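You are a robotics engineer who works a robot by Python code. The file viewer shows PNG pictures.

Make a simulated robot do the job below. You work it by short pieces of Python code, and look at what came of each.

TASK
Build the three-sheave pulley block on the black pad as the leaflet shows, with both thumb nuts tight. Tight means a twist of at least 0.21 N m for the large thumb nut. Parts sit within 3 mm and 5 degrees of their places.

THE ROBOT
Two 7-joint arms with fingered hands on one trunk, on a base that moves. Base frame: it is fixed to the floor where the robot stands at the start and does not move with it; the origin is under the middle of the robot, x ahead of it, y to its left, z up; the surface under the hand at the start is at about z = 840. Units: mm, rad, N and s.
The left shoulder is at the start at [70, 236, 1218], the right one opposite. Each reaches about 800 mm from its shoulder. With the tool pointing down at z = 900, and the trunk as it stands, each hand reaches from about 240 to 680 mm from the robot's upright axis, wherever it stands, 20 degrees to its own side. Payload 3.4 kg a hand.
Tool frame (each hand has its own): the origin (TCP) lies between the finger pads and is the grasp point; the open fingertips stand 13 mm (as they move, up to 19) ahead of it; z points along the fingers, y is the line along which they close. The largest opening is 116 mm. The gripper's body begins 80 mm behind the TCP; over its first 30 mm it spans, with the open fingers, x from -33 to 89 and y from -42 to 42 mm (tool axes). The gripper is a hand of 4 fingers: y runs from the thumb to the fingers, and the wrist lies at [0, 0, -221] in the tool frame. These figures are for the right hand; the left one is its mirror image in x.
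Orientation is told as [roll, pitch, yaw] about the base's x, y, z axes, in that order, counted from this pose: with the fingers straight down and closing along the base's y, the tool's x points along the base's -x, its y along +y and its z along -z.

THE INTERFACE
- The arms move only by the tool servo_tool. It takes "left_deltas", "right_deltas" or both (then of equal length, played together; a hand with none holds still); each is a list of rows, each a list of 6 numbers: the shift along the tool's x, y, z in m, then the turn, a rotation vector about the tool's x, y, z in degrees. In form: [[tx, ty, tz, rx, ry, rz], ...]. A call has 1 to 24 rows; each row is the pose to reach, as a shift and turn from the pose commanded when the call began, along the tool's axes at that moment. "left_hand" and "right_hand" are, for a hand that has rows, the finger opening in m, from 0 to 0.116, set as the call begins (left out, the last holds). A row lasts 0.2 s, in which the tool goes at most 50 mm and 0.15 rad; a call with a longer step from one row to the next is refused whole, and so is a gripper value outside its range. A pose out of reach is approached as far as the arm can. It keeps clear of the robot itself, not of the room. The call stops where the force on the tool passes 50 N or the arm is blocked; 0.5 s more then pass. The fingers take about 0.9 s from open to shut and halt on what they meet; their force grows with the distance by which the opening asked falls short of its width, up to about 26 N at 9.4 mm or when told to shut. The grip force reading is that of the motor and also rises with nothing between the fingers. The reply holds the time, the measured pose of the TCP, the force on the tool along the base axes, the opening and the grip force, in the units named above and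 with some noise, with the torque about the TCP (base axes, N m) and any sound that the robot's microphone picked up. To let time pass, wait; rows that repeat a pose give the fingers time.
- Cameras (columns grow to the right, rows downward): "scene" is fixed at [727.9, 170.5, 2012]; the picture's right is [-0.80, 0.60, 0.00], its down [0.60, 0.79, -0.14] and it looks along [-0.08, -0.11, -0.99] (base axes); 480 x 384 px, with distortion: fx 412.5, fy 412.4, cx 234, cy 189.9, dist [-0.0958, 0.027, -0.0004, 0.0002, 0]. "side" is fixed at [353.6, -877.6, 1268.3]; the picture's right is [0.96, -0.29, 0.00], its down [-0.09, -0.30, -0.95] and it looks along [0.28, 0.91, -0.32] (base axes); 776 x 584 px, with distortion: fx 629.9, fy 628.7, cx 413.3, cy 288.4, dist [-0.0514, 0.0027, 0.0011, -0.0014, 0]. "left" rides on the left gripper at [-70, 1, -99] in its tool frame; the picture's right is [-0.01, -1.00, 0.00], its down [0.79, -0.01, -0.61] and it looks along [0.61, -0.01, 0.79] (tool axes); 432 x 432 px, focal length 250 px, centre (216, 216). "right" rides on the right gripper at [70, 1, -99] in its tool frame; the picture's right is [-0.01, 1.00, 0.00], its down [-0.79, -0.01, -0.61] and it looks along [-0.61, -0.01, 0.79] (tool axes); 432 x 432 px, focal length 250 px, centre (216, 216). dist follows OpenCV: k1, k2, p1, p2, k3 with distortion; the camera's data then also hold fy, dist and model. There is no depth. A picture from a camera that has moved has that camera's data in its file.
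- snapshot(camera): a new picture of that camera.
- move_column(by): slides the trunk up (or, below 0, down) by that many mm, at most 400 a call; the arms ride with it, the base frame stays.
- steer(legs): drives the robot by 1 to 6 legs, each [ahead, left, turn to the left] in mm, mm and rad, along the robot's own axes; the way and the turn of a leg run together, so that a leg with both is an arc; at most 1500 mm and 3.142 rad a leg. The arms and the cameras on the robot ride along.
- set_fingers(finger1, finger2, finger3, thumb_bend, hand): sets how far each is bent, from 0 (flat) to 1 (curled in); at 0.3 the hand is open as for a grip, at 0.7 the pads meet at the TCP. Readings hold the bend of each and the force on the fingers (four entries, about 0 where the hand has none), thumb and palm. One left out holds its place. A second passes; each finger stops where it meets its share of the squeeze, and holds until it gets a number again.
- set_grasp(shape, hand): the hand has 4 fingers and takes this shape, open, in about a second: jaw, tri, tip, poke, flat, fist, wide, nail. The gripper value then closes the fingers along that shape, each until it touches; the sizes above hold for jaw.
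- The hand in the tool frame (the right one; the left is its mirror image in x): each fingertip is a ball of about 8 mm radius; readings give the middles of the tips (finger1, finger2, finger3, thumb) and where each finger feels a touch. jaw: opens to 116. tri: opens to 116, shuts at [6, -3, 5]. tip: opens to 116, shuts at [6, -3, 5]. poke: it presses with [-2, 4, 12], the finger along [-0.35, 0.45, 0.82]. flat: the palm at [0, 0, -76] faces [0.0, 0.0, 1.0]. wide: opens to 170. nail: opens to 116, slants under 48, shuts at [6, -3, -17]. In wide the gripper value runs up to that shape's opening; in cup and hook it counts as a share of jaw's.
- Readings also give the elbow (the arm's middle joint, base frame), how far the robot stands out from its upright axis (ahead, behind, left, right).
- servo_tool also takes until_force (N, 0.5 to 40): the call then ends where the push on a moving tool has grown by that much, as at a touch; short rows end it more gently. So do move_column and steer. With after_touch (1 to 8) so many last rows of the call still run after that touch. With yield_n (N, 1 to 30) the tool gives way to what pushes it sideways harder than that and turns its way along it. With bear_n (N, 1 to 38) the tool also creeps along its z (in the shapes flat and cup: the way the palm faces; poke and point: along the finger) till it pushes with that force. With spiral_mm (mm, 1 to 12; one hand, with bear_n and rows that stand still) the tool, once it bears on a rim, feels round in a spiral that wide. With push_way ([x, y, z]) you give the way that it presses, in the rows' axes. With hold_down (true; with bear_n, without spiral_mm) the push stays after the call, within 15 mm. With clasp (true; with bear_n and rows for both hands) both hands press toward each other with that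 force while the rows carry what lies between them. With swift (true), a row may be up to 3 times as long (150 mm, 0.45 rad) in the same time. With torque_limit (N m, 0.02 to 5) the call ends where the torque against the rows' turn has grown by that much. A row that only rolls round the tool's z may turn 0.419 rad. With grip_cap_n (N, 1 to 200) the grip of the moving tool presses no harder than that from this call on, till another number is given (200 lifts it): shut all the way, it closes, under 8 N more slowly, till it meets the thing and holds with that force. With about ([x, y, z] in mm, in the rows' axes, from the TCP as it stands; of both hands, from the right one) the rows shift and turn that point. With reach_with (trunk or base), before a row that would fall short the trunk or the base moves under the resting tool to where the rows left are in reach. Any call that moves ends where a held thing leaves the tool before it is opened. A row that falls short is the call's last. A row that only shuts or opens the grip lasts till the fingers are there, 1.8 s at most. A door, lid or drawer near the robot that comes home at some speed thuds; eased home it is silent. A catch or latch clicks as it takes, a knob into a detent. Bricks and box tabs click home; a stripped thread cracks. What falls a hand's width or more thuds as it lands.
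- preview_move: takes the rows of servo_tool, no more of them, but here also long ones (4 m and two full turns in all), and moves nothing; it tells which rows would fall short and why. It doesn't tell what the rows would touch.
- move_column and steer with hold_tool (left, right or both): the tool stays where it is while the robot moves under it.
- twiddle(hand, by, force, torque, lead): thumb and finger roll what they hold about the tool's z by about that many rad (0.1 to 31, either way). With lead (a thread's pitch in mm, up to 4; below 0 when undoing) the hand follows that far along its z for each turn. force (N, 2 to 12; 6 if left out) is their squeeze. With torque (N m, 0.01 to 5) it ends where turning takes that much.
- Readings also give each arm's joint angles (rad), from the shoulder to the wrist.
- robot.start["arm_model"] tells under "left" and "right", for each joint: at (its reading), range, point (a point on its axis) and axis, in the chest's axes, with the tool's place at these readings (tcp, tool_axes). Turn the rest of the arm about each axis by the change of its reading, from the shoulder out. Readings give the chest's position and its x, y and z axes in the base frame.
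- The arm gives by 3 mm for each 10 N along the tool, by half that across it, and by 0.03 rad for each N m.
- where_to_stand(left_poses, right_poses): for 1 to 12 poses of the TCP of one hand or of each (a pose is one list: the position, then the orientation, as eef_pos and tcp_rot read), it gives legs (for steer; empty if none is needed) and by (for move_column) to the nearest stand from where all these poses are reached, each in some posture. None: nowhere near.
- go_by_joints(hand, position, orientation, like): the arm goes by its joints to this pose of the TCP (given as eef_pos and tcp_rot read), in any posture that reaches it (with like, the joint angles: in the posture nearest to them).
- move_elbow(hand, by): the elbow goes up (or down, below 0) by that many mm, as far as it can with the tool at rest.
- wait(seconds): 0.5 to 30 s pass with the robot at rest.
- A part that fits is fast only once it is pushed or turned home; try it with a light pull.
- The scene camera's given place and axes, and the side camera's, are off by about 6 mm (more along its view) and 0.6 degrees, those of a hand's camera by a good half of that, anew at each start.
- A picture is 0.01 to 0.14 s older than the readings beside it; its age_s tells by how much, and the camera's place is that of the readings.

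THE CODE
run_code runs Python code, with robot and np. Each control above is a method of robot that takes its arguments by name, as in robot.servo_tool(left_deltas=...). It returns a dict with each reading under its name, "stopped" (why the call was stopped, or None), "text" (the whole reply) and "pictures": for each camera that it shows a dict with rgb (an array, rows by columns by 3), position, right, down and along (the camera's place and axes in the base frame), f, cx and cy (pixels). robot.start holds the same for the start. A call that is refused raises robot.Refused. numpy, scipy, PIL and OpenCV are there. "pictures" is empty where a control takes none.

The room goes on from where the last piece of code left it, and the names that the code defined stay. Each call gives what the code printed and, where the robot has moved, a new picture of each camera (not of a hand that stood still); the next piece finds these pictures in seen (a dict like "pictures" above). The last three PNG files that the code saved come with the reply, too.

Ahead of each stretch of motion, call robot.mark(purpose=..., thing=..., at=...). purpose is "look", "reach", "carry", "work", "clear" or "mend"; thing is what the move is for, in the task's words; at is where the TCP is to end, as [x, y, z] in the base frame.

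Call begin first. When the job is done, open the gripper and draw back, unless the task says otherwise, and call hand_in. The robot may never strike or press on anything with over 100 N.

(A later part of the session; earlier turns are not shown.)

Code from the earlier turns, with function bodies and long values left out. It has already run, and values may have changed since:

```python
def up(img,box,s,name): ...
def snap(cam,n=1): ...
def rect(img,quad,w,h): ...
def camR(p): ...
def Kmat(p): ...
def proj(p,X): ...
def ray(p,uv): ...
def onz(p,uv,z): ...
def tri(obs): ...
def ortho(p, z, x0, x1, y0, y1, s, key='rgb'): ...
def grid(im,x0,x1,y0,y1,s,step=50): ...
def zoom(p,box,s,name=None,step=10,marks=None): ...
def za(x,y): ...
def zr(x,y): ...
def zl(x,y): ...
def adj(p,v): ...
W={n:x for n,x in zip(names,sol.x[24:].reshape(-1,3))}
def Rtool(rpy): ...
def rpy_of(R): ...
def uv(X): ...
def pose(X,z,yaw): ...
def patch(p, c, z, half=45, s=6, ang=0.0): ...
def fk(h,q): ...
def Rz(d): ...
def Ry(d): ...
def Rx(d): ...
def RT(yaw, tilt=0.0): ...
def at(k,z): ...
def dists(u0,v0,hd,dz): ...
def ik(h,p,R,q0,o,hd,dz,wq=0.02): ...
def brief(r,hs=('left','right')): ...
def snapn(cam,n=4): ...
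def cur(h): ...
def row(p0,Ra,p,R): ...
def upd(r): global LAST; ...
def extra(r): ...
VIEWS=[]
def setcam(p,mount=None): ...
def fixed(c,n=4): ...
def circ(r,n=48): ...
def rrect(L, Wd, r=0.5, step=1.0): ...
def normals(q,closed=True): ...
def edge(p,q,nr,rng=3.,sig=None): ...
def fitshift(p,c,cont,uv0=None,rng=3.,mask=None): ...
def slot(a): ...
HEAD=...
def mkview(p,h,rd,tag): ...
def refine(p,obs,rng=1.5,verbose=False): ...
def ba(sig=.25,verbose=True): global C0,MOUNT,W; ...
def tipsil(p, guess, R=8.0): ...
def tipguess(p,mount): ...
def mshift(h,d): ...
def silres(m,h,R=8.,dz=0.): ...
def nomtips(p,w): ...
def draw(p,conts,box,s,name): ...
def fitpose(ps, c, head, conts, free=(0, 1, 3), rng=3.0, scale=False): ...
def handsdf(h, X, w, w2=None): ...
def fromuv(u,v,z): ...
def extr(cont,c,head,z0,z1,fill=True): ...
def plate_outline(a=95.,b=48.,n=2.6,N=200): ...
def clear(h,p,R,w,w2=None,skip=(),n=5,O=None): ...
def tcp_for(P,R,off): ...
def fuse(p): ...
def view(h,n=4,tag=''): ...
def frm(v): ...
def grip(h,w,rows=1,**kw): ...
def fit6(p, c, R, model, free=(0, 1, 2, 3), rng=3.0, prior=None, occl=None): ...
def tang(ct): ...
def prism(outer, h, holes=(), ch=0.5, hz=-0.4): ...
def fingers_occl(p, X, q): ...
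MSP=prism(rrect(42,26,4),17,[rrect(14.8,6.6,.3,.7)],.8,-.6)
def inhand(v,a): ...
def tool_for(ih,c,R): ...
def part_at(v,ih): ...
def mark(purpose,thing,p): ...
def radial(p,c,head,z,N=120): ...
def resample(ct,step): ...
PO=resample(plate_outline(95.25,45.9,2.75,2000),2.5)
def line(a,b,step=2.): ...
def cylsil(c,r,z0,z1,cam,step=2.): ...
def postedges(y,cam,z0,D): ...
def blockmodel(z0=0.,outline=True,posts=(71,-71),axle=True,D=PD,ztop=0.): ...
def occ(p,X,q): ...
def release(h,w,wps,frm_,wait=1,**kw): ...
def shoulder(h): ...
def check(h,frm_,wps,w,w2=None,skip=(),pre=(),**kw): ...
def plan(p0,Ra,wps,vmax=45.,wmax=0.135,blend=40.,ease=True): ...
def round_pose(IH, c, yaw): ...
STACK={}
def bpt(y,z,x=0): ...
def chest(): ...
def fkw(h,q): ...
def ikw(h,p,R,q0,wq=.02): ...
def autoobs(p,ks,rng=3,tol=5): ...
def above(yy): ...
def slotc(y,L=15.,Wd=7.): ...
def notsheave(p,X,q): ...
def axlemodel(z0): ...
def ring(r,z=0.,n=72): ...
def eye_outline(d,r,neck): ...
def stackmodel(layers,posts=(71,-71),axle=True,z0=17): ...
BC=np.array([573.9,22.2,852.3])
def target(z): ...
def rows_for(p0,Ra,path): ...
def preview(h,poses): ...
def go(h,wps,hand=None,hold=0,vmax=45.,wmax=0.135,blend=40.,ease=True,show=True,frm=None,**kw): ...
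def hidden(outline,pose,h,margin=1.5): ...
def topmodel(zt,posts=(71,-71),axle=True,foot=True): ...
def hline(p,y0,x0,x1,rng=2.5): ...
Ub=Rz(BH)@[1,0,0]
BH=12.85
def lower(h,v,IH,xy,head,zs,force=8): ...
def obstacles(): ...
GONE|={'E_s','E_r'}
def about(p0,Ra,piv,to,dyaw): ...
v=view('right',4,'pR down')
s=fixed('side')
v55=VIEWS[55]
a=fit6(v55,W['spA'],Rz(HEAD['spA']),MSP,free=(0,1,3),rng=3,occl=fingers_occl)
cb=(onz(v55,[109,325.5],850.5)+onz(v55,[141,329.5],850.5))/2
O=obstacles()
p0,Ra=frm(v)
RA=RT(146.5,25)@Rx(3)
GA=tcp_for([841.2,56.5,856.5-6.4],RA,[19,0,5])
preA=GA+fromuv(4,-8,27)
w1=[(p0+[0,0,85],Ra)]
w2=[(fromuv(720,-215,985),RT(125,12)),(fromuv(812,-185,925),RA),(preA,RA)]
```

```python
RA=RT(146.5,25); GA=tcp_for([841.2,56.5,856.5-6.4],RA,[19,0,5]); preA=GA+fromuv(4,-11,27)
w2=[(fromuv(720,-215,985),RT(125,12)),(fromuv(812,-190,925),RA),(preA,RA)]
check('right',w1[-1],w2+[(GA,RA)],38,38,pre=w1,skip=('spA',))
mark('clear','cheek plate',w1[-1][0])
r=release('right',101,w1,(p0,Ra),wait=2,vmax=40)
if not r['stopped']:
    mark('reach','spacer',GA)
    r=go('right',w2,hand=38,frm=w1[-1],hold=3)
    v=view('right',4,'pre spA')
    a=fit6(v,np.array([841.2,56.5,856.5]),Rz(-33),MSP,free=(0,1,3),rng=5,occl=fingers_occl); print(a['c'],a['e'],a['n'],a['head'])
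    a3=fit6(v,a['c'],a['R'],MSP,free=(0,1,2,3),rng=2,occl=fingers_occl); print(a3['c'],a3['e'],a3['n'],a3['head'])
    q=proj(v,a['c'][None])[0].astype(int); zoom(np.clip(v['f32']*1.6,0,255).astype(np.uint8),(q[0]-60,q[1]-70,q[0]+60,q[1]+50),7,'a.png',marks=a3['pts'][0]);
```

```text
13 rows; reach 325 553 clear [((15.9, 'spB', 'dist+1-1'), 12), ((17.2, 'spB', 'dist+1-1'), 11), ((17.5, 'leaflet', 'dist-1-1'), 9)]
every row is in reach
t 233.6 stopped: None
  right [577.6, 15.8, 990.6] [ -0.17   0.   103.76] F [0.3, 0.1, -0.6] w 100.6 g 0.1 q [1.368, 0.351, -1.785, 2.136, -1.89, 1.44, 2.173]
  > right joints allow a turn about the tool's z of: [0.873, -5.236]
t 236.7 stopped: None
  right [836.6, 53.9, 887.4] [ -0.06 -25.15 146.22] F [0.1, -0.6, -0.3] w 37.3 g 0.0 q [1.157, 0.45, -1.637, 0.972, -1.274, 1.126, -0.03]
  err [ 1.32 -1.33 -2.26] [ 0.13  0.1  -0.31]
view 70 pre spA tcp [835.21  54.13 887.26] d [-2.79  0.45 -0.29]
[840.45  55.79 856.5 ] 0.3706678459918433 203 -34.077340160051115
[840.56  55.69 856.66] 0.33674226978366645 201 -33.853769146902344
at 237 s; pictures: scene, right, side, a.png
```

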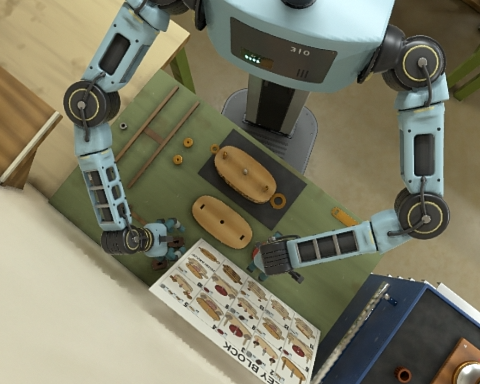

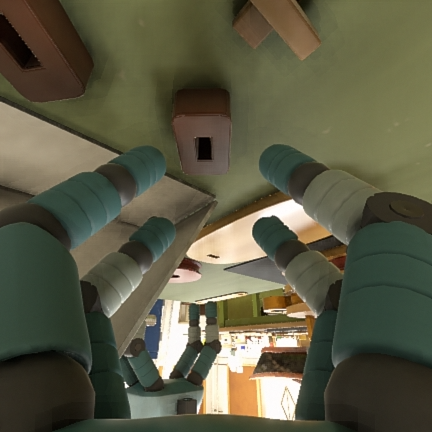

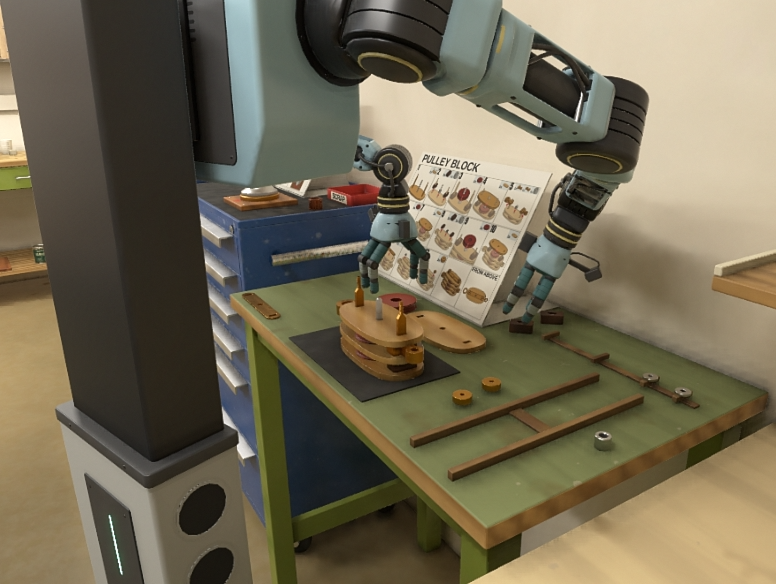

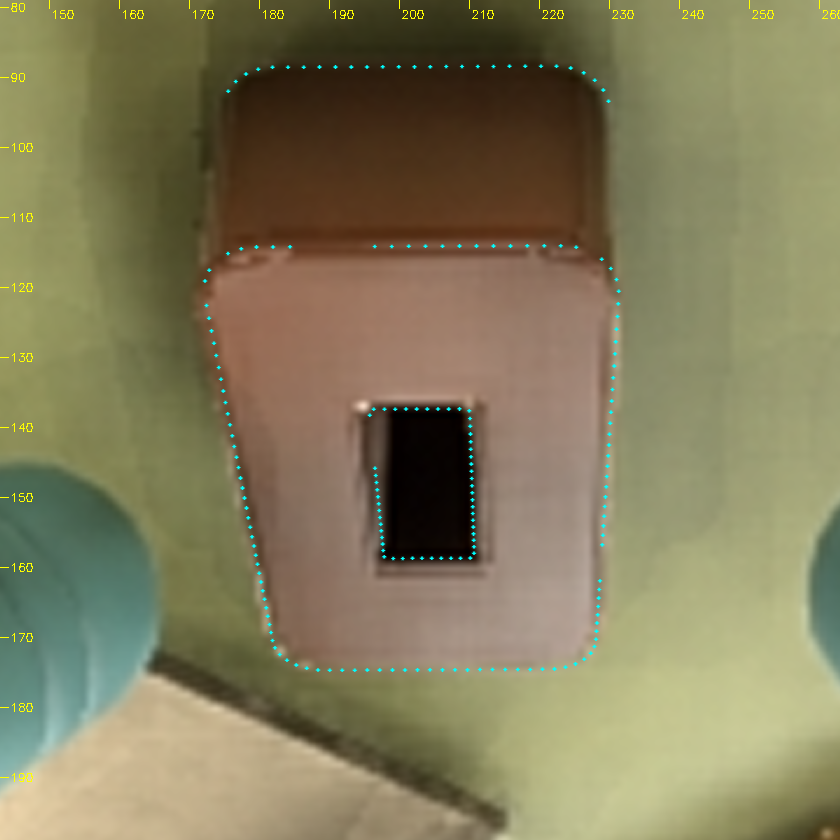

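```python
RA=RT(180+a3['head'],25); GA=tcp_for([840.5,55.75,856.6-6.4],RA,[18.6,0,5])
p0,Ra=frm(v)
r=go('right',[((p0+GA)/2+fromuv(-1,3,2),RA),(GA,RA)],frm=(p0,Ra),vmax=11,hold=2)
r=grip('right',14,grip_cap_n=14)
v=view('right',4,'grip spA')
a=fit6(v,a3['c'],a3['R'],MSP,free=(0,1,2,3),rng=4,occl=fingers_occl); print(a['c'],a['e'],a['n'],a['head'])
IH=inhand(v,a); print(IH[0])
q=proj(v,a['c'][None])[0].astype(int); zoom(np.clip(v['f32']*1.6,0,255).astype(np.uint8),(q[0]-60,q[1]-70,q[0]+60,q[1]+50),7,'a.png',marks=a['pts'][0]);
aB=fit6(VIEWS[70],W['spB'],Rz(HEAD['spB']),MSP,free=(0,1,3),rng=5,occl=fingers_occl); print(aB['c'],aB['e'],aB['n'],aB['head'])
```

```text
t 238.1 stopped: None
  right [828.4, 64.7, 863.1] [ -0.06 -25.15 146.22] F [-0.4, -1.2, 1.0] w 37.3 g 0.1 q [1.112, 0.365, -1.635, 0.852, -1.272, 1.101, -0.075]
  err [0.14 0.74 0.51] [0.13 0.1  0.05]
t 239.2 stopped: None
  right [828.3, 64.6, 863.1] [ -0.06 -25.15 146.22] F [-0.2, 0.3, 0.1] w 23.4 g 14.5 q [1.112, 0.365, -1.635, 0.853, -1.272, 1.101, -0.075]
  tips [[19.5, 17.9, 3.6], [-19.2, 5.9, -1.2], [-19.7, -6.2, -1.4], [17.8, -18.7, 2.3]] ff [11.6, 0.1, 0.0, 0.0, 11.7, 0.1]
  > right joints allow a turn about the tool's z of: [3.142, -2.793]
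view 71 grip spA tcp [828.02  64.63 863.24] d [-0.56  0.06  0.28]
[841.42  55.91 857.62] 0.21751416448824246 205 -33.33318939168806
[16.86 -0.19 -1.7 ]
[912.73  76.83 856.46] 0.17622977610374552 109 -26.172429205665036
at 239 s; pictures: scene, right, side, a.png
```

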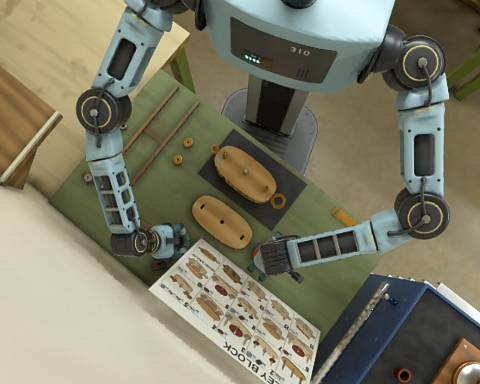

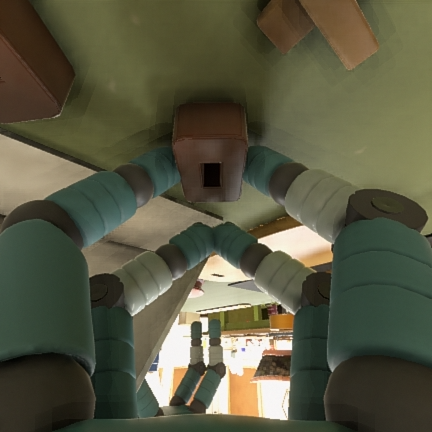

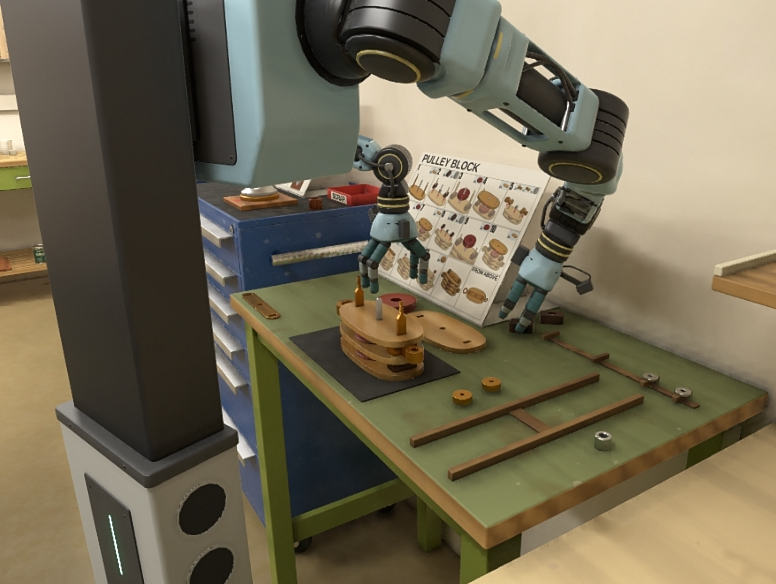

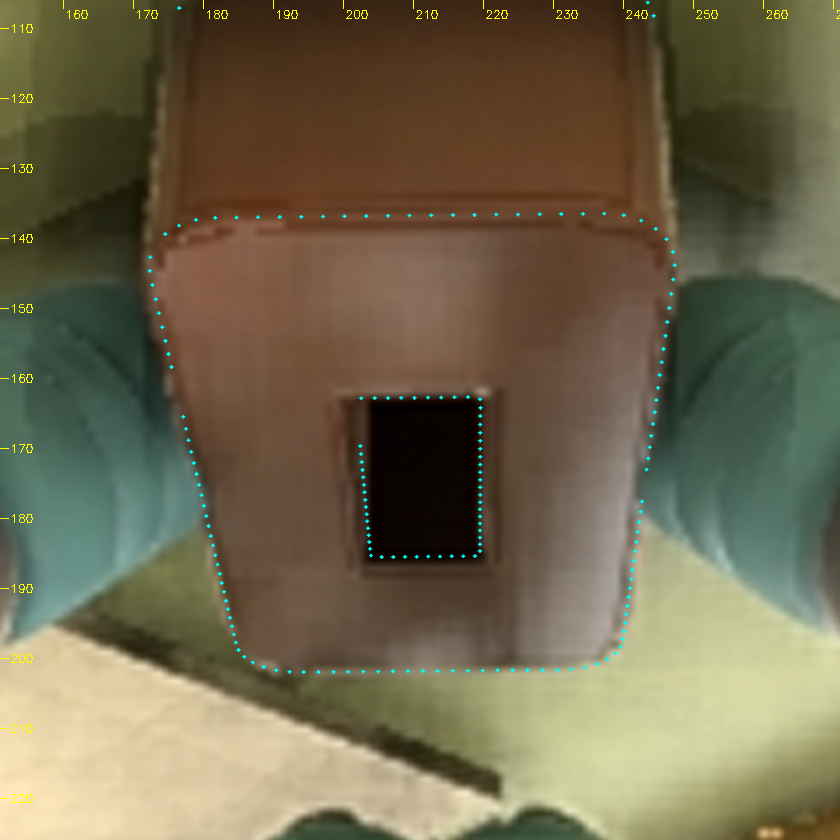

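```python
GONE.add('spA'); W['spB']=aB['c']; HEAD['spB']=aB['head']
p0,Ra=frm(v); tp=bpt(-71,0)+[1,0,0]
ph,Rh=tool_for(IH,[tp[0],tp[1],987.],Rz(BH)); pe,_=tool_for(IH,[tp[0],tp[1],923.],Rz(BH)); print(ph,pe,np.degrees(rpy_of(Rh)))
wps=[(p0+fromuv(2,-10,30),Ra),(fromuv(790,-200,935),Ra),(fromuv(640,-205,1000),Rh),(ph+[4,0,9],Rh),(ph,Rh)]
check('right',(p0,Ra),wps,24,0)
print(clear('right',pe,Rh,38,38))
```

```text
[575.12 -50.65 992.61] [575.12 -50.65 928.61] [  -0.08  -25.11 -167.55]
14 rows; reach 323 542 clear [((14.4, 'leaflet', 'dist-1-1'), 0), ((19.6, 'tipR', 'dist+1-1'), 13), ((19.8, 'leaflet', 'prox-1-1'), 1)]
every row is in reach
[(2.6, 'p2', 'dist+1+1'), (11.3, 'e', 'dist+1+1'), (13.3, 'sh2', 'dist+1-1'), (14.9, 'axle', 'dist+1-1'), (15.6, 'tipR', 'dist+1-1')]
at 239 s; pictures: scene, side
```

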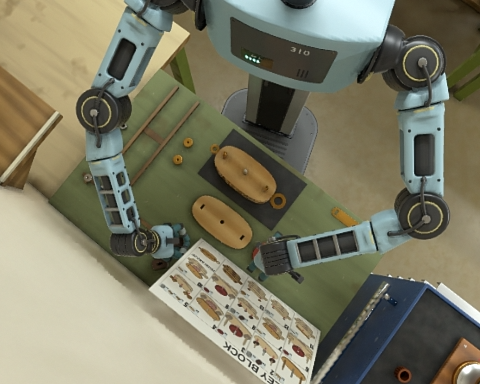

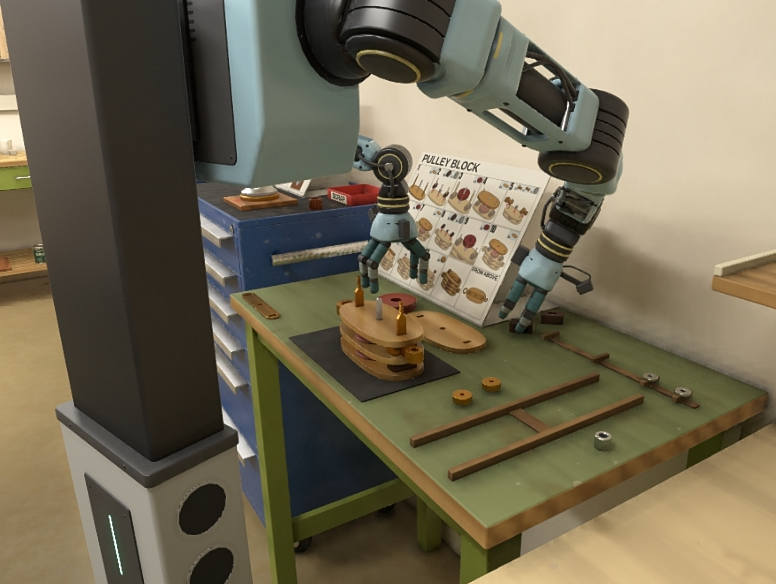

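```python
wps[0]=(p0+fromuv(6,-14,30),Ra)
mark('carry','spacer',pe)
r=go('right',wps,frm=(p0,Ra),hold=4)
v=view('right',4,'spA hover')
c,R=part_at(v,IH)
a=fit6(v,c,R,MSP,free=(0,1,2,3,4,5),rng=3,prior=[2,2,1,3,3,3],occl=fingers_occl); print(c,a['c'],a['x'],a['e'],a['n'],a['head'])
SPO=rrect(42,26,4,2)
oc=hidden(SPO,(a['c'],a['R']),17)
b=fit6(v,BC+[1,0,0],Rz(BH),topmodel(53.7),free=(0,1,2,3),rng=4,prior=[2,2,2,1,2,2],occl=oc); print('block',b['c'],b['x'],b['e'],b['n'],b['head'], 'post',b['c']+b['R']@[0,-71,0])
zoom(v,(0,0,300,220),3.3,'a.png',marks=np.vstack([a['pts'][0],b['pts'][0]]));
zoom(v,(165,20,265,210),5,'b.png',marks=np.vstack([a['pts'][0],b['pts'][0]]));
```

```text
t 242.9 stopped: None
  right [574.0, -52.9, 991.5] [   0.29  -25.04 -167.7 ] F [0.3, -0.4, -0.8] w 23.2 g 14.0 q [1.325, 0.693, -1.78, 2.166, -1.506, 1.269, 0.216]
  err [-1.12 -2.25 -1.11] [-0.31 -0.14  0.  ]
view 72 spA hover tcp [573.62 -52.1  991.13] d [-0.76  1.61 -0.74]
[589.2  -48.48 985.53] [589.84 -48.4  985.93] [ 0.64  0.07  0.4  -0.11  0.8   0.15] 0.2779165934515434 214 12.814085108975409
block [574.52  22.95 852.17] [-0.38  0.75 -0.13  0.61  0.    0.  ] 0.11438242149141194 119 13.45510084747584 post [591.04 -46.1  852.17]
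at 243 s; pictures: scene, right, side, a.png, b.png
```

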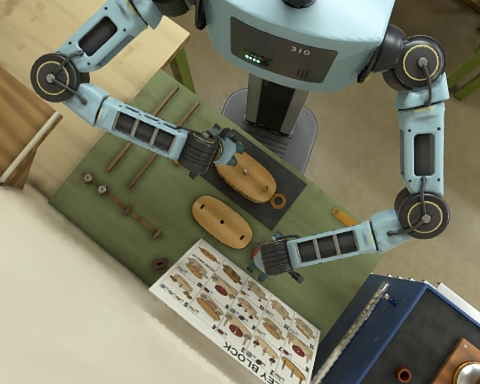

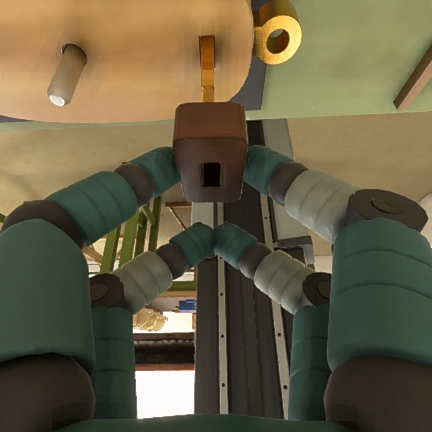

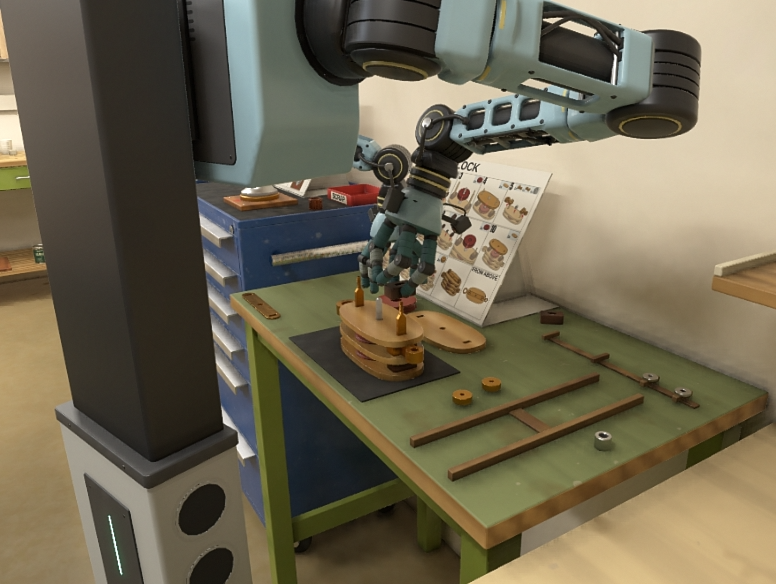

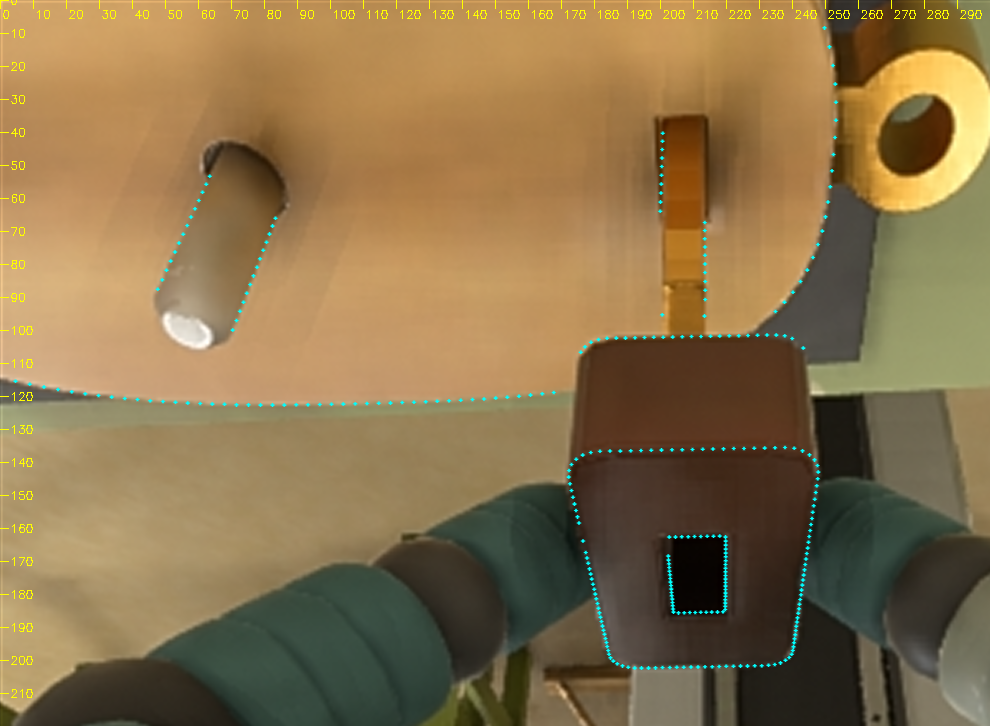

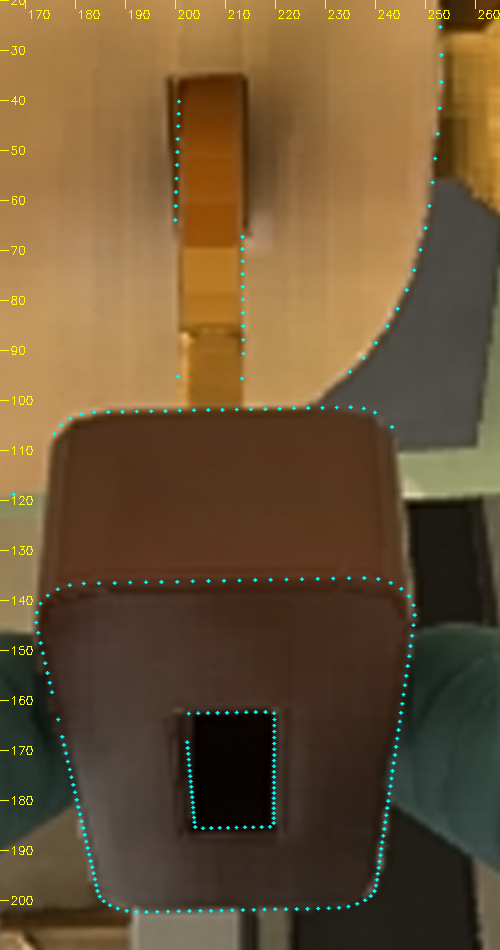

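```python
print(onz(v,[206.6,35.2],905.9)-7.5*Ub, onz(v,[206.8,69.2],930.9)-7*Ub, onz(v,[207.3,85.5],936.4)-3*Ub)
print('axle tip',onz(v,[56.8,99.7],941.5))
q=np.array([[201.,y] for y in range(45,84,2)]); o1,g1=edge(v,q,np.tile([1.,0],(len(q),1)),2.5); q2=q+[12,0]; o2,g2=edge(v,q2,np.tile([1.,0],(len(q),1)),2.5)
print(np.round(201+o1,1),np.round(213+o2,1))
print(uv(a['c']), (a['c']-b['c'])@b['R'])
```

```text
[591.69 -45.92 905.9 ] [590.5 -46.4 930.9] [590.17 -46.55 936.4 ]
axle tip [574.87  22.76 941.5 ]
[198.6 198.6 198.6 200.4 200.2 200.1 200.1 199.6 199.4 199.5 199.5 201.2 200.7 200.5 200.5 200.5 200.5 200.5 200.5 200.5] [213.7 213.4 213.3 213.3 213.4 213.4 213.4 213.4 213.5 213.7 214.7 215.3 213.5 213.6 213.6 213.5 213.5 213.3 213.4 213.5]
[ 557.84 -197.66  985.93] [ -1.7  -72.96 133.76]
at 243 s; pictures: none, as the robot has not moved
```

```python
BC=np.array([574.7,22.85,852.3]); BH=13.1; Ub=Rz(BH)@[1,0,0]; Vb=Rz(BH)@[0,1,0]
IH=inhand(v,a); p0,Ra=frm(v)
path=[tool_for(IH,[590.5,-46.75,z],Rz(BH)) for z in (983,979.5,977.5,977.5)]
r=upd(robot.servo_tool(right_deltas=rows_for(p0,Ra,path))); brief(r,['right'])
v=view('right',4,'spA low')
c,R=part_at(v,IH)
a=fit6(v,c,R,MSP,free=(0,1,2,3,4,5),rng=3,prior=[2,2,1,3,3,3],occl=fingers_occl); print(c,a['c'],a['x'],a['e'],a['n'],a['head'])
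def postv(v,y,zs=(915,920,925,929),side=1):
    # sideways place of a post seen on its narrow face
    out=[]
    for z in zs:
        X=np.array([bpt(y,z-852.3)+side*7*Ub+s*3*Vb for s in (1,-1)]); q=proj(v,X); n=(q[1]-q[0])/np.linalg.norm(q[1]-q[0])
        o,g=edge(v,q,np.array([n,n]),3.); e=q+o[:,None]*n; A,B=onz(v,e[0],z),onz(v,e[1],z)
        out.append((round(float(((A+B)/2-bpt(y,0))@Vb),2),round(float(np.linalg.norm(A-B)),2)))
    return out
print(postv(v,-71), 'part',(a['c']-bpt(-71,0))@Ub,(a['c']-bpt(-71,0))@Vb,(a['c']+a['R']@[0,0,-17]-bpt(-71,0))@Vb)
zoom(v,(165,20,265,210),5,'b.png',marks=np.vstack([a['pts'][0]]));
```

```text
t 243.9 stopped: None
  right [575.7, -49.3, 984.1] [   0.29  -25.15 -167.82] F [0.3, 0.6, 0.3] w 23.2 g 13.8 q [1.311, 0.681, -1.787, 2.143, -1.518, 1.258, 0.206]
view 73 spA low tcp [575.12 -49.05 983.77] d [-1.15  0.51 -0.66]
[591.35 -45.39 978.56] [591.34 -45.33 978.57] [-0.01  0.05  0.01  0.   -0.07 -0.05] 0.2539189608702578 212 12.695884630497147
[(0.33, 6.22), (0.58, 6.6), (0.44, 7.5), (0.48, 5.6)] part 0.7508267339069375 0.8191086289887696 0.9348348629782623
at 244 s; pictures: scene, right, side, b.png
```

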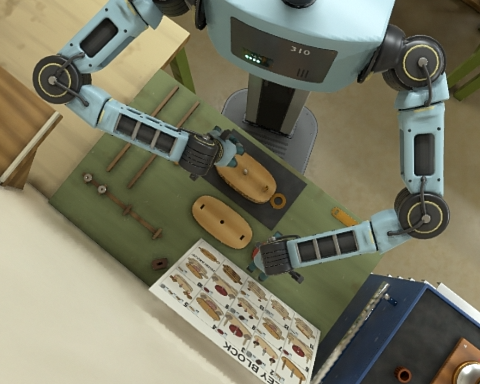

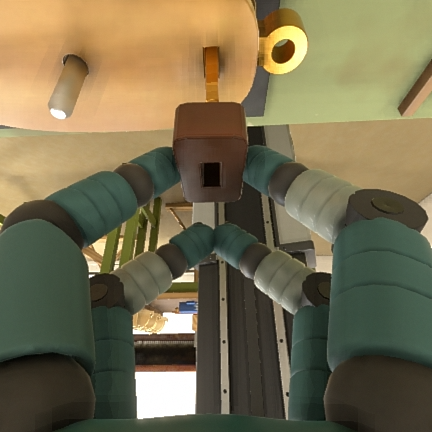

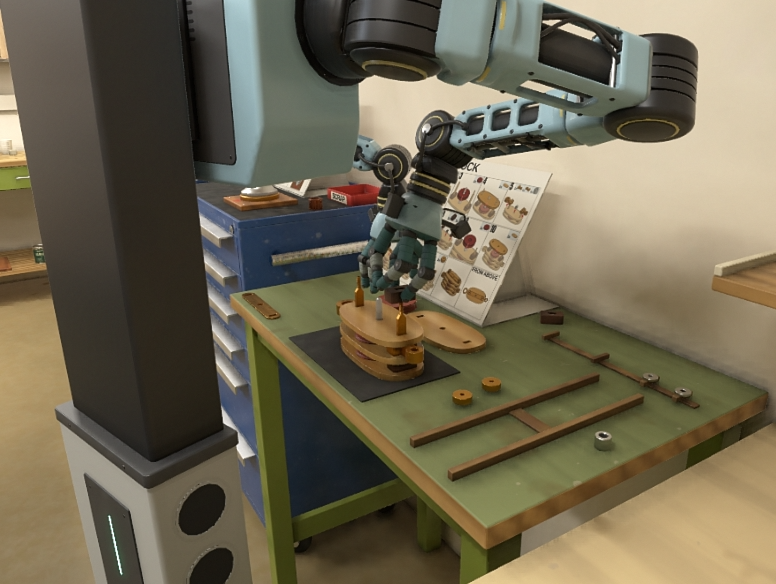

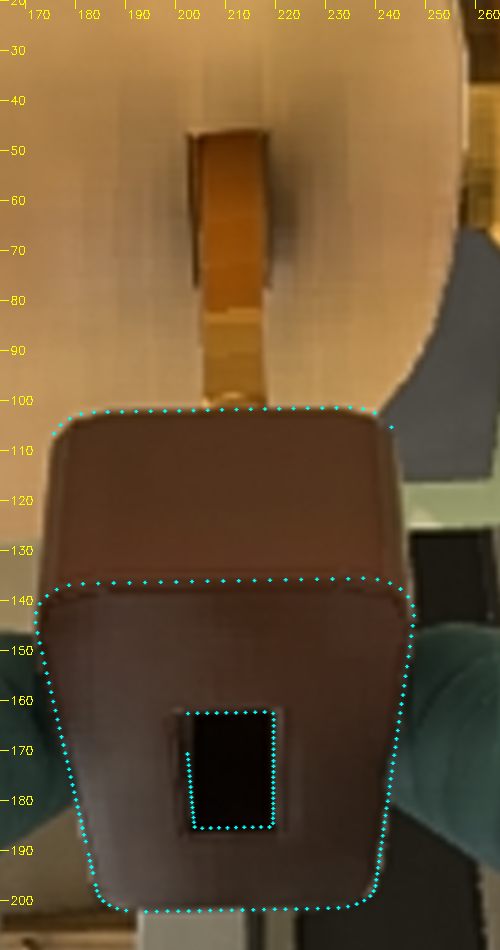

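```python
su=(onz(v,[211.6,81.8],930.9)-7*Ub-bpt(-71,0))@Ub; fu=(onz(v,[211,46.3],905.9)-7.5*Ub-bpt(-71,0))@Ub; print(su,fu)
IH=inhand(v,a); xy=bpt(-71,0)+((su+fu)/2+0.0)*Ub+0.35*Vb
r=lower('right',v,IH,xy[:2],BH,[977,974.5,971,963,956,951,946,936,928,923.5,920],force=9)
v=view('right',4,'spA down'); print(part_at(v,IH)[0])
zoom(v,(140,60,290,300),4,'b.png');
```

```text
0.5529666837107097 1.7377039084183987
t 246.9 stopped: None
  right [575.8, -49.7, 928.3] [   0.57  -24.75 -167.36] F [1.1, 0.2, 7.6] w 23.2 g 14.0 q [1.215, 0.632, -1.855, 2.025, -1.62, 1.189, 0.148]
  > right joints allow a turn about the tool's z of: [2.793, -3.142]
view 74 spA down tcp [575.37 -49.35 927.96] d [-0.85  0.69 -0.68]
[591.59 -45.53 922.86]
at 247 s; pictures: scene, right, side, b.png
```

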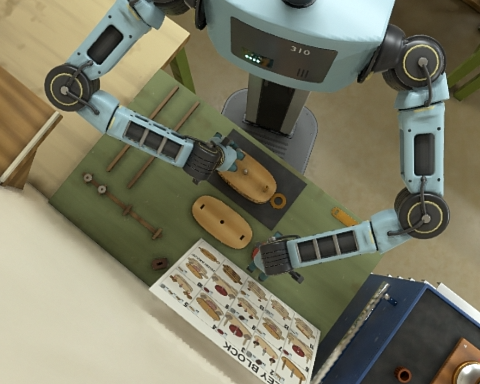

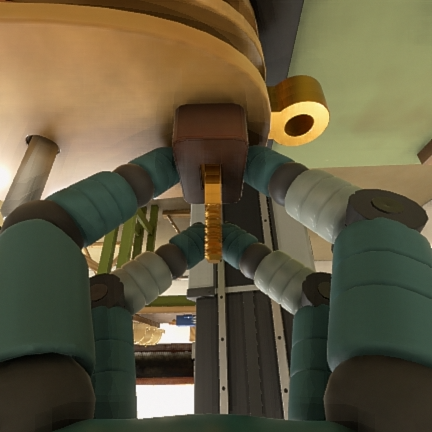

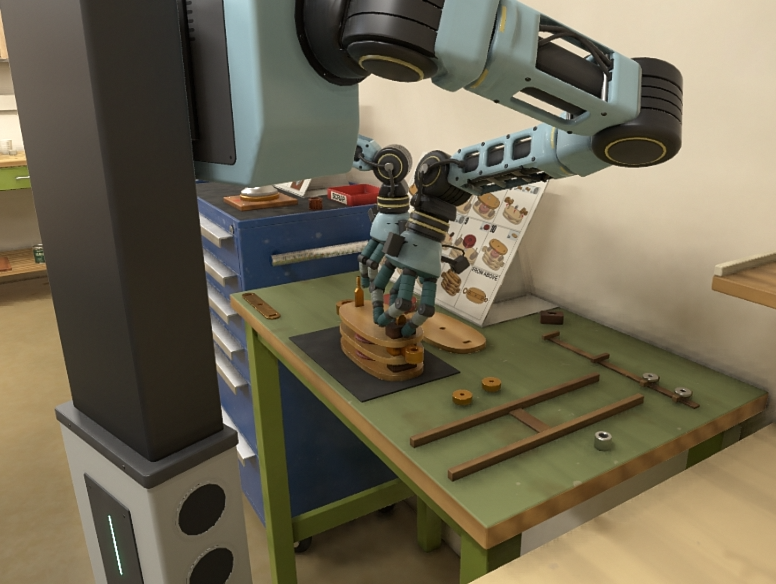

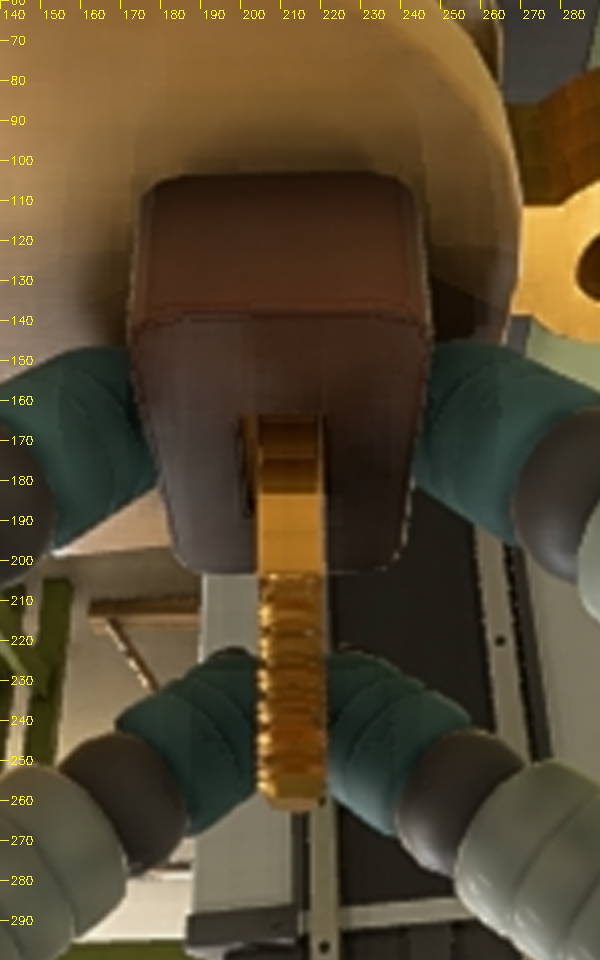

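```python
STACK['s3R']=lambda:extr(rrect(42,26,4,2),bpt(-71,0),BH,905.9,922.9)
O=obstacles(); res=[]
for tilt in (15,20,25,30):
    for lean in (-6,-3,0,3,6):
        R_=RT(HEAD['spB']+90,tilt)@Rx(lean); G=tcp_for(W['spB']+[0,0,-6.4],R_,[18.6,0,5])
        cl=clear('right',G,R_,51,51,skip=('spB',),n=3,O=O); print(tilt,lean,cl,int(np.linalg.norm(G+R_@[0,0,-221]-shoulder('right'))))
```

```text
15 -6 [(1.4, 'wall', 'prox-1-1'), (22.5, 'leafback', 'blk'), (28.4, 'leaflet', 'body')] 565
15 -3 [(3.4, 'wall', 'prox-1-1'), (22.1, 'leaflet', 'body'), (22.5, 'leafback', 'blk')] 561
15 0 [(5.6, 'wall', 'prox-1-1'), (16.1, 'leaflet', 'body'), (22.5, 'leafback', 'blk')] 556
15 3 [(7.8, 'wall', 'prox-1-1'), (10.2, 'leaflet', 'body'), (22.6, 'leafback', 'blk')] 553
15 6 [(4.9, 'leaflet', 'body'), (10.1, 'wall', 'prox-1-1'), (23.3, 'leafback', 'blk')] 550
20 -6 [(4.1, 'wall', 'prox-1-1'), (32.1, 'leaflet', 'body'), (32.2, 'leafback', 'blk')] 552
20 -3 [(6.3, 'wall', 'prox-1-1'), (25.9, 'leaflet', 'body'), (32.2, 'leafback', 'blk')] 547
20 0 [(8.5, 'wall', 'prox-1-1'), (19.8, 'leaflet', 'body'), (32.2, 'leafback', 'blk')] 542
20 3 [(10.9, 'wall', 'prox-1-1'), (13.9, 'leaflet', 'body'), (32.3, 'leafback', 'blk')] 539
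20 6 [(8.2, 'leaflet', 'body'), (13.4, 'wall', 'prox-1-1'), (32.7, 'leafback', 'blk')] 536
25 -6 [(6.9, 'wall', 'prox-1-1'), (35.0, 'leafback', 'dist-1-1'), (36.5, 'leaflet', 'body')] 540
25 -3 [(9.2, 'wall', 'prox-1-1'), (31.0, 'leaflet', 'body'), (35.6, 'leafback', 'dist-1-1')] 535
25 0 [(11.6, 'wall', 'prox-1-1'), (25.6, 'leaflet', 'body'), (36.2, 'leafback', 'dist-1-1')] 530
25 3 [(14.2, 'wall', 'prox-1-1'), (20.1, 'leaflet', 'body'), (36.9, 'leafback', 'dist-1-1')] 526
25 6 [(14.7, 'leaflet', 'body'), (16.8, 'wall', 'prox-1-1'), (37.4, 'leafback', 'dist-1-1')] 523
30 -6 [(9.8, 'wall', 'prox-1-1'), (35.9, 'leafback', 'dist-1-1'), (39.0, 'leaflet', 'prox-1+1')] 529
30 -3 [(12.3, 'wall', 'prox-1-1'), (35.3, 'leaflet', 'body'), (36.8, 'leafback', 'dist-1-1')] 524
30 0 [(14.9, 'wall', 'prox-1-1'), (30.3, 'leaflet', 'body'), (37.5, 'leafback', 'dist-1-1')] 519
30 3 [(17.5, 'wall', 'prox-1-1'), (25.3, 'leaflet', 'body'), (38.2, 'leafback', 'dist-1-1')] 516
30 6 [(19.1, 'wall', 'dist-1-1'), (20.3, 'leaflet', 'body'), (38.9, 'leafback', 'dist-1-1')] 513
at 247 s; pictures: none, as the robot has not moved
```

```python
p0,Ra=frm(v)
RB=RT(HEAD['spB']+90,25); GB=tcp_for(W['spB']+[0,0,-6.4],RB,[18.6,0,5]); preB=GB+fromuv(-7,-7,27); print(uv(GB))
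w1=[(p0+[0,0,62],Ra)]
w2=[(fromuv(720,-235,985),RT(130,22)),(fromuv(862,-195,935),RT(72,25)),(preB,RB)]
check('right',(p0,Ra),w1,38,38,skip=('s3R',))
check('right',w1[-1],w2+[(GB,RB)],51,51,pre=w1,skip=('spB',),wmax=.145)
print([clear('right',p,R,51,n=1)[0] for i,(p,R) in enumerate(plan(*w1[-1],w2,wmax=.145))])
```

```text
[ 911.69 -148.06  862.45]
2 rows; reach 328 341 clear [((15.8, 'tipR', 'dist+1+1'), 0), ((22.9, 'tipR', 'dist+1+1'), 1)]
every row is in reach
21 rows; reach 328 530 clear [((11.6, 'wall', 'prox-1-1'), 20), ((13.0, 'wall', 'prox-1-1'), 19), ((15.4, 'leaflet', 'prox-1+1'), 17)]
every row is in reach
Traceback (most recent call last):
  File "code126", line 7, in <module>
    print([clear('right',p,R,51,n=1)[0] for i,(p,R) in enumerate(plan(*w1[-1],w2,wmax=.145))])
           ~~~~~~~~~~~~~~~~~~~~~~~~~^^^
IndexError: list index out of range
at 247 s; pictures: scene, side
```

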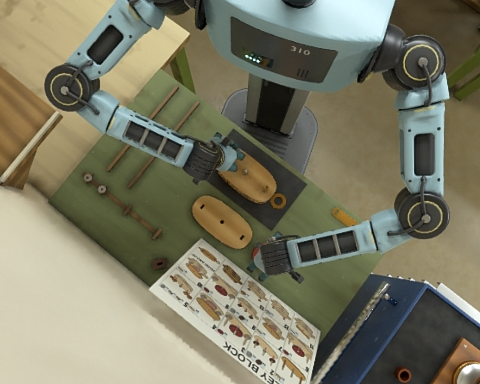

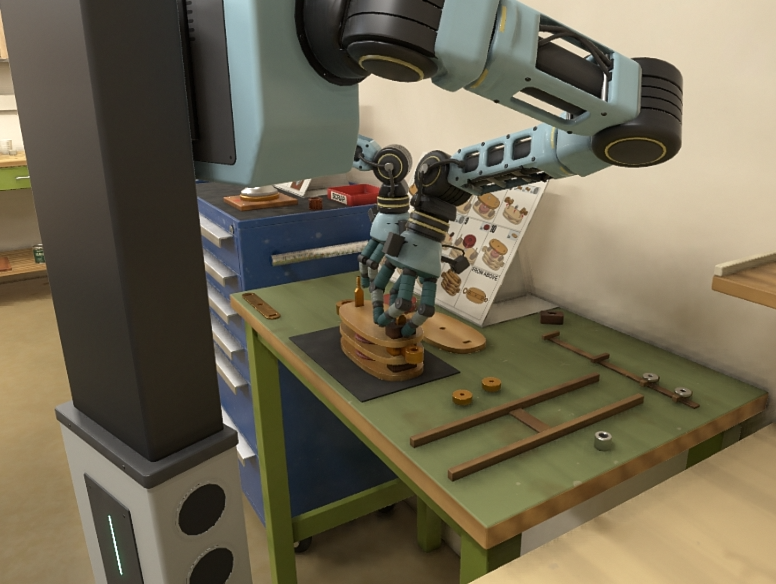

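```python
preB=GB+fromuv(-6,-10,27)
w2=[(fromuv(720,-235,985),RT(130,22)),(fromuv(866,-200,935),RT(72,25)),(preB,RB)]
mark('clear','spacer',w1[-1][0])
r=release('right',38,w1,(p0,Ra),wait=2,vmax=40)
if not r['stopped']:
    mark('reach','spacer',GB)
    r=go('right',w2,hand=51,frm=w1[-1],hold=3,wmax=.145)
    v=view('right',4,'pre spB')
    a=fit6(v,W['spB'],Rz(HEAD['spB']),MSP,free=(0,1,3),rng=5,occl=fingers_occl); print(a['c'],a['e'],a['n'],a['head'])
    a3=fit6(v,a['c'],a['R'],MSP,free=(0,1,2,3),rng=2,occl=fingers_occl); print(a3['c'],a3['e'],a3['n'],a3['head'])
    q=proj(v,a['c'][None])[0].astype(int); zoom(np.clip(v['f32']*1.6,0,255).astype(np.uint8),(q[0]-70,q[1]-70,q[0]+70,q[1]+50),6,'a.png',marks=a3['pts'][0]);
```

```text
t 250.2 stopped: None
  right [576.5, -50.0, 986.6] [   0.69  -24.75 -167.3 ] F [1.0, -0.1, -0.1] w 37.4 g 0.0 q [1.307, 0.681, -1.772, 2.147, -1.52, 1.281, 0.209]
  > right joints allow a turn about the tool's z of: [2.793, -3.142]
t 255.2 stopped: None
  right [917.4, 80.0, 885.6] [  0.06 -24.75  64.11] F [-0.7, -0.6, -1.0] w 50.1 g 0.0 q [1.152, 0.534, -1.67, 1.197, -1.937, 0.73, 1.841]
  err [ 1.41  1.14 -3.85] [-0.2   0.16  0.31]
view 75 pre spB tcp [917.28  79.54 885.74] d [-0.24 -0.93  0.27]
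[912.27  77.23 856.46] 0.3029048860729711 229 -25.726338981632594
[912.01  76.59 857.21] 0.25144659256714064 232 -25.79834907490517
at 255 s; pictures: scene, right, side, a.png
```

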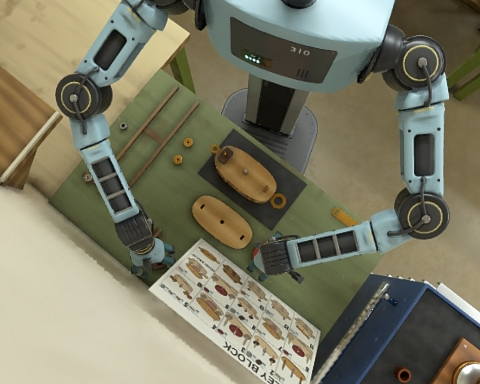

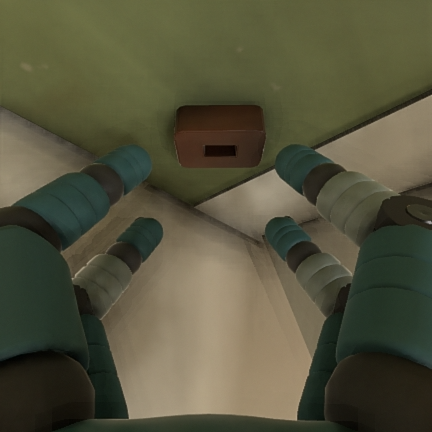

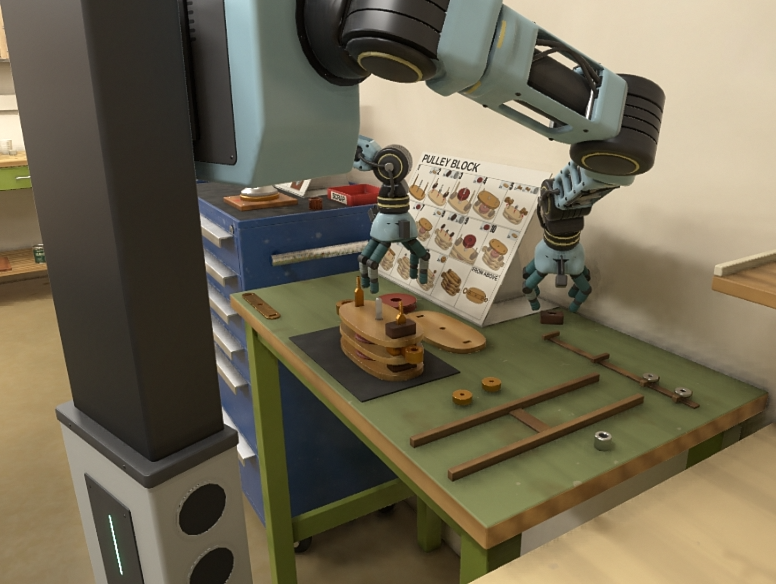

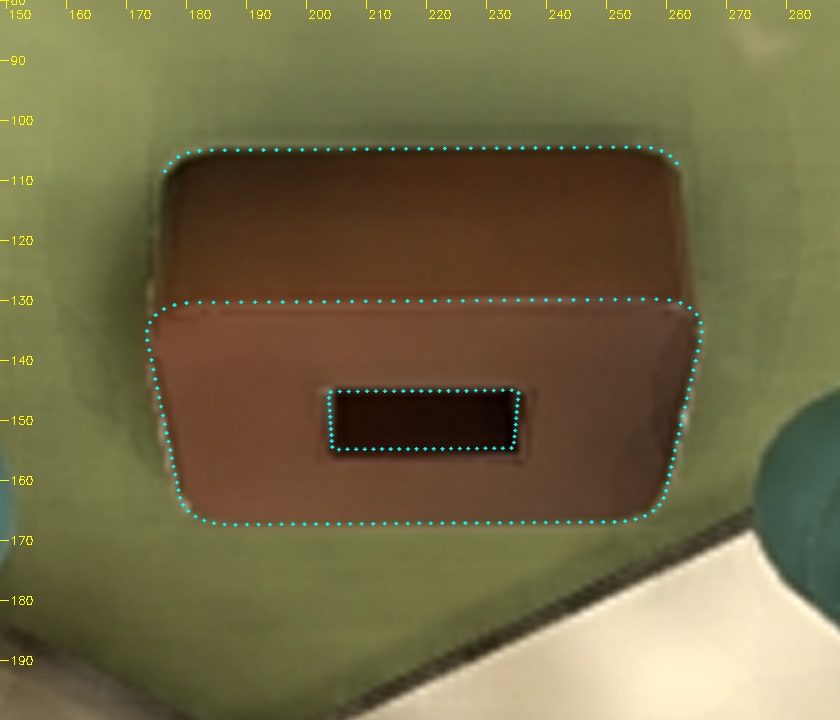

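```python
RB=RT(90+a3['head'],25); GB=tcp_for([912.1,76.9,856.8-6.6],RB,[18.6,0,5])
p0,Ra=frm(v)
r=go('right',[((p0+GB)/2+fromuv(1.5,2,3),RB),(GB,RB)],frm=(p0,Ra),vmax=11,hold=2)
r=grip('right',30,grip_cap_n=14)
v=view('right',4,'grip spB')
a=fit6(v,a3['c'],a3['R'],MSP,free=(0,1,2,3),rng=4,occl=fingers_occl); print(a['c'],a['e'],a['n'],a['head'])
IH=inhand(v,a); print(IH[0])
q=proj(v,a['c'][None])[0].astype(int); zoom(np.clip(v['f32']*1.6,0,255).astype(np.uint8),(q[0]-75,q[1]-70,q[0]+75,q[1]+50),6,'a.png',marks=a['pts'][0]);
GONE.add('spB')
p0,Ra=frm(v); tp=bpt(71,0)
ph,Rh=tool_for(IH,[tp[0],tp[1],987.],Rz(BH)); pe,_=tool_for(IH,[tp[0],tp[1],923.],Rz(BH)); print(ph,pe,np.degrees(rpy_of(Rh)))
wps=[(p0+fromuv(-6,-14,30),Ra),(fromuv(850,-200,935),Ra),(fromuv(700,-120,995),Rh),(ph+[22,0,10],Rh),(ph,Rh)]
check('right',(p0,Ra),wps,40,20)
print(clear('right',pe,Rh,51,51))
```

```text
t 256.5 stopped: None
  right [917.1, 91.1, 864.2] [  0.06 -24.75  64.11] F [0.4, -0.2, 0.6] w 50.1 g 0.1 q [1.112, 0.456, -1.667, 1.073, -1.92, 0.691, 1.794]
  err [-1.42  0.93  1.61] [-0.2   0.15 -0.06]
t 258.0 stopped: None
  right [917.1, 90.9, 864.2] [  0.06 -24.75  64.11] F [0.3, -0.1, -0.1] w 32.0 g 6.6 q [1.112, 0.456, -1.667, 1.073, -1.92, 0.691, 1.796]
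  tips [[18.7, 26.2, 5.4], [-19.1, 9.6, 0.6], [-18.5, -7.9, 0.3], [18.9, -27.2, 3.3]] ff [9.6, 0.1, 0.1, 0.0, 9.7, 0.0]
  > right joints allow a turn about the tool's z of: [1.222, -4.712]
view 76 grip spB tcp [917.27  89.92 864.2 ] d [ 0.33 -1.96 -0.  ]
[911.43  76.68 858.48] 0.1565555577118834 225 -25.646653171346014
[15.53 -0.53 -0.86]
[554.87 105.98 992.72] [554.87 105.98 928.72] [  0.   -24.74 102.86]
15 rows; reach 337 514 clear [((21.6, 'wall', 'prox-1-1'), 0), ((22.6, 'leaflet', 'prox-1+1'), 1), ((23.1, 'tipL', 'dist+1+1'), 12)]
every row is in reach
[(2.8, 'p2', 'dist+1+1'), (14.9, 'E', 'dist+1-1'), (18.0, 'tipL', 'dist+1-1'), (29.8, 'p1', 'dist+1+1'), (35.0, 'sh2', 'dist+1-1')]
at 258 s; pictures: scene, right, side, a.png
```

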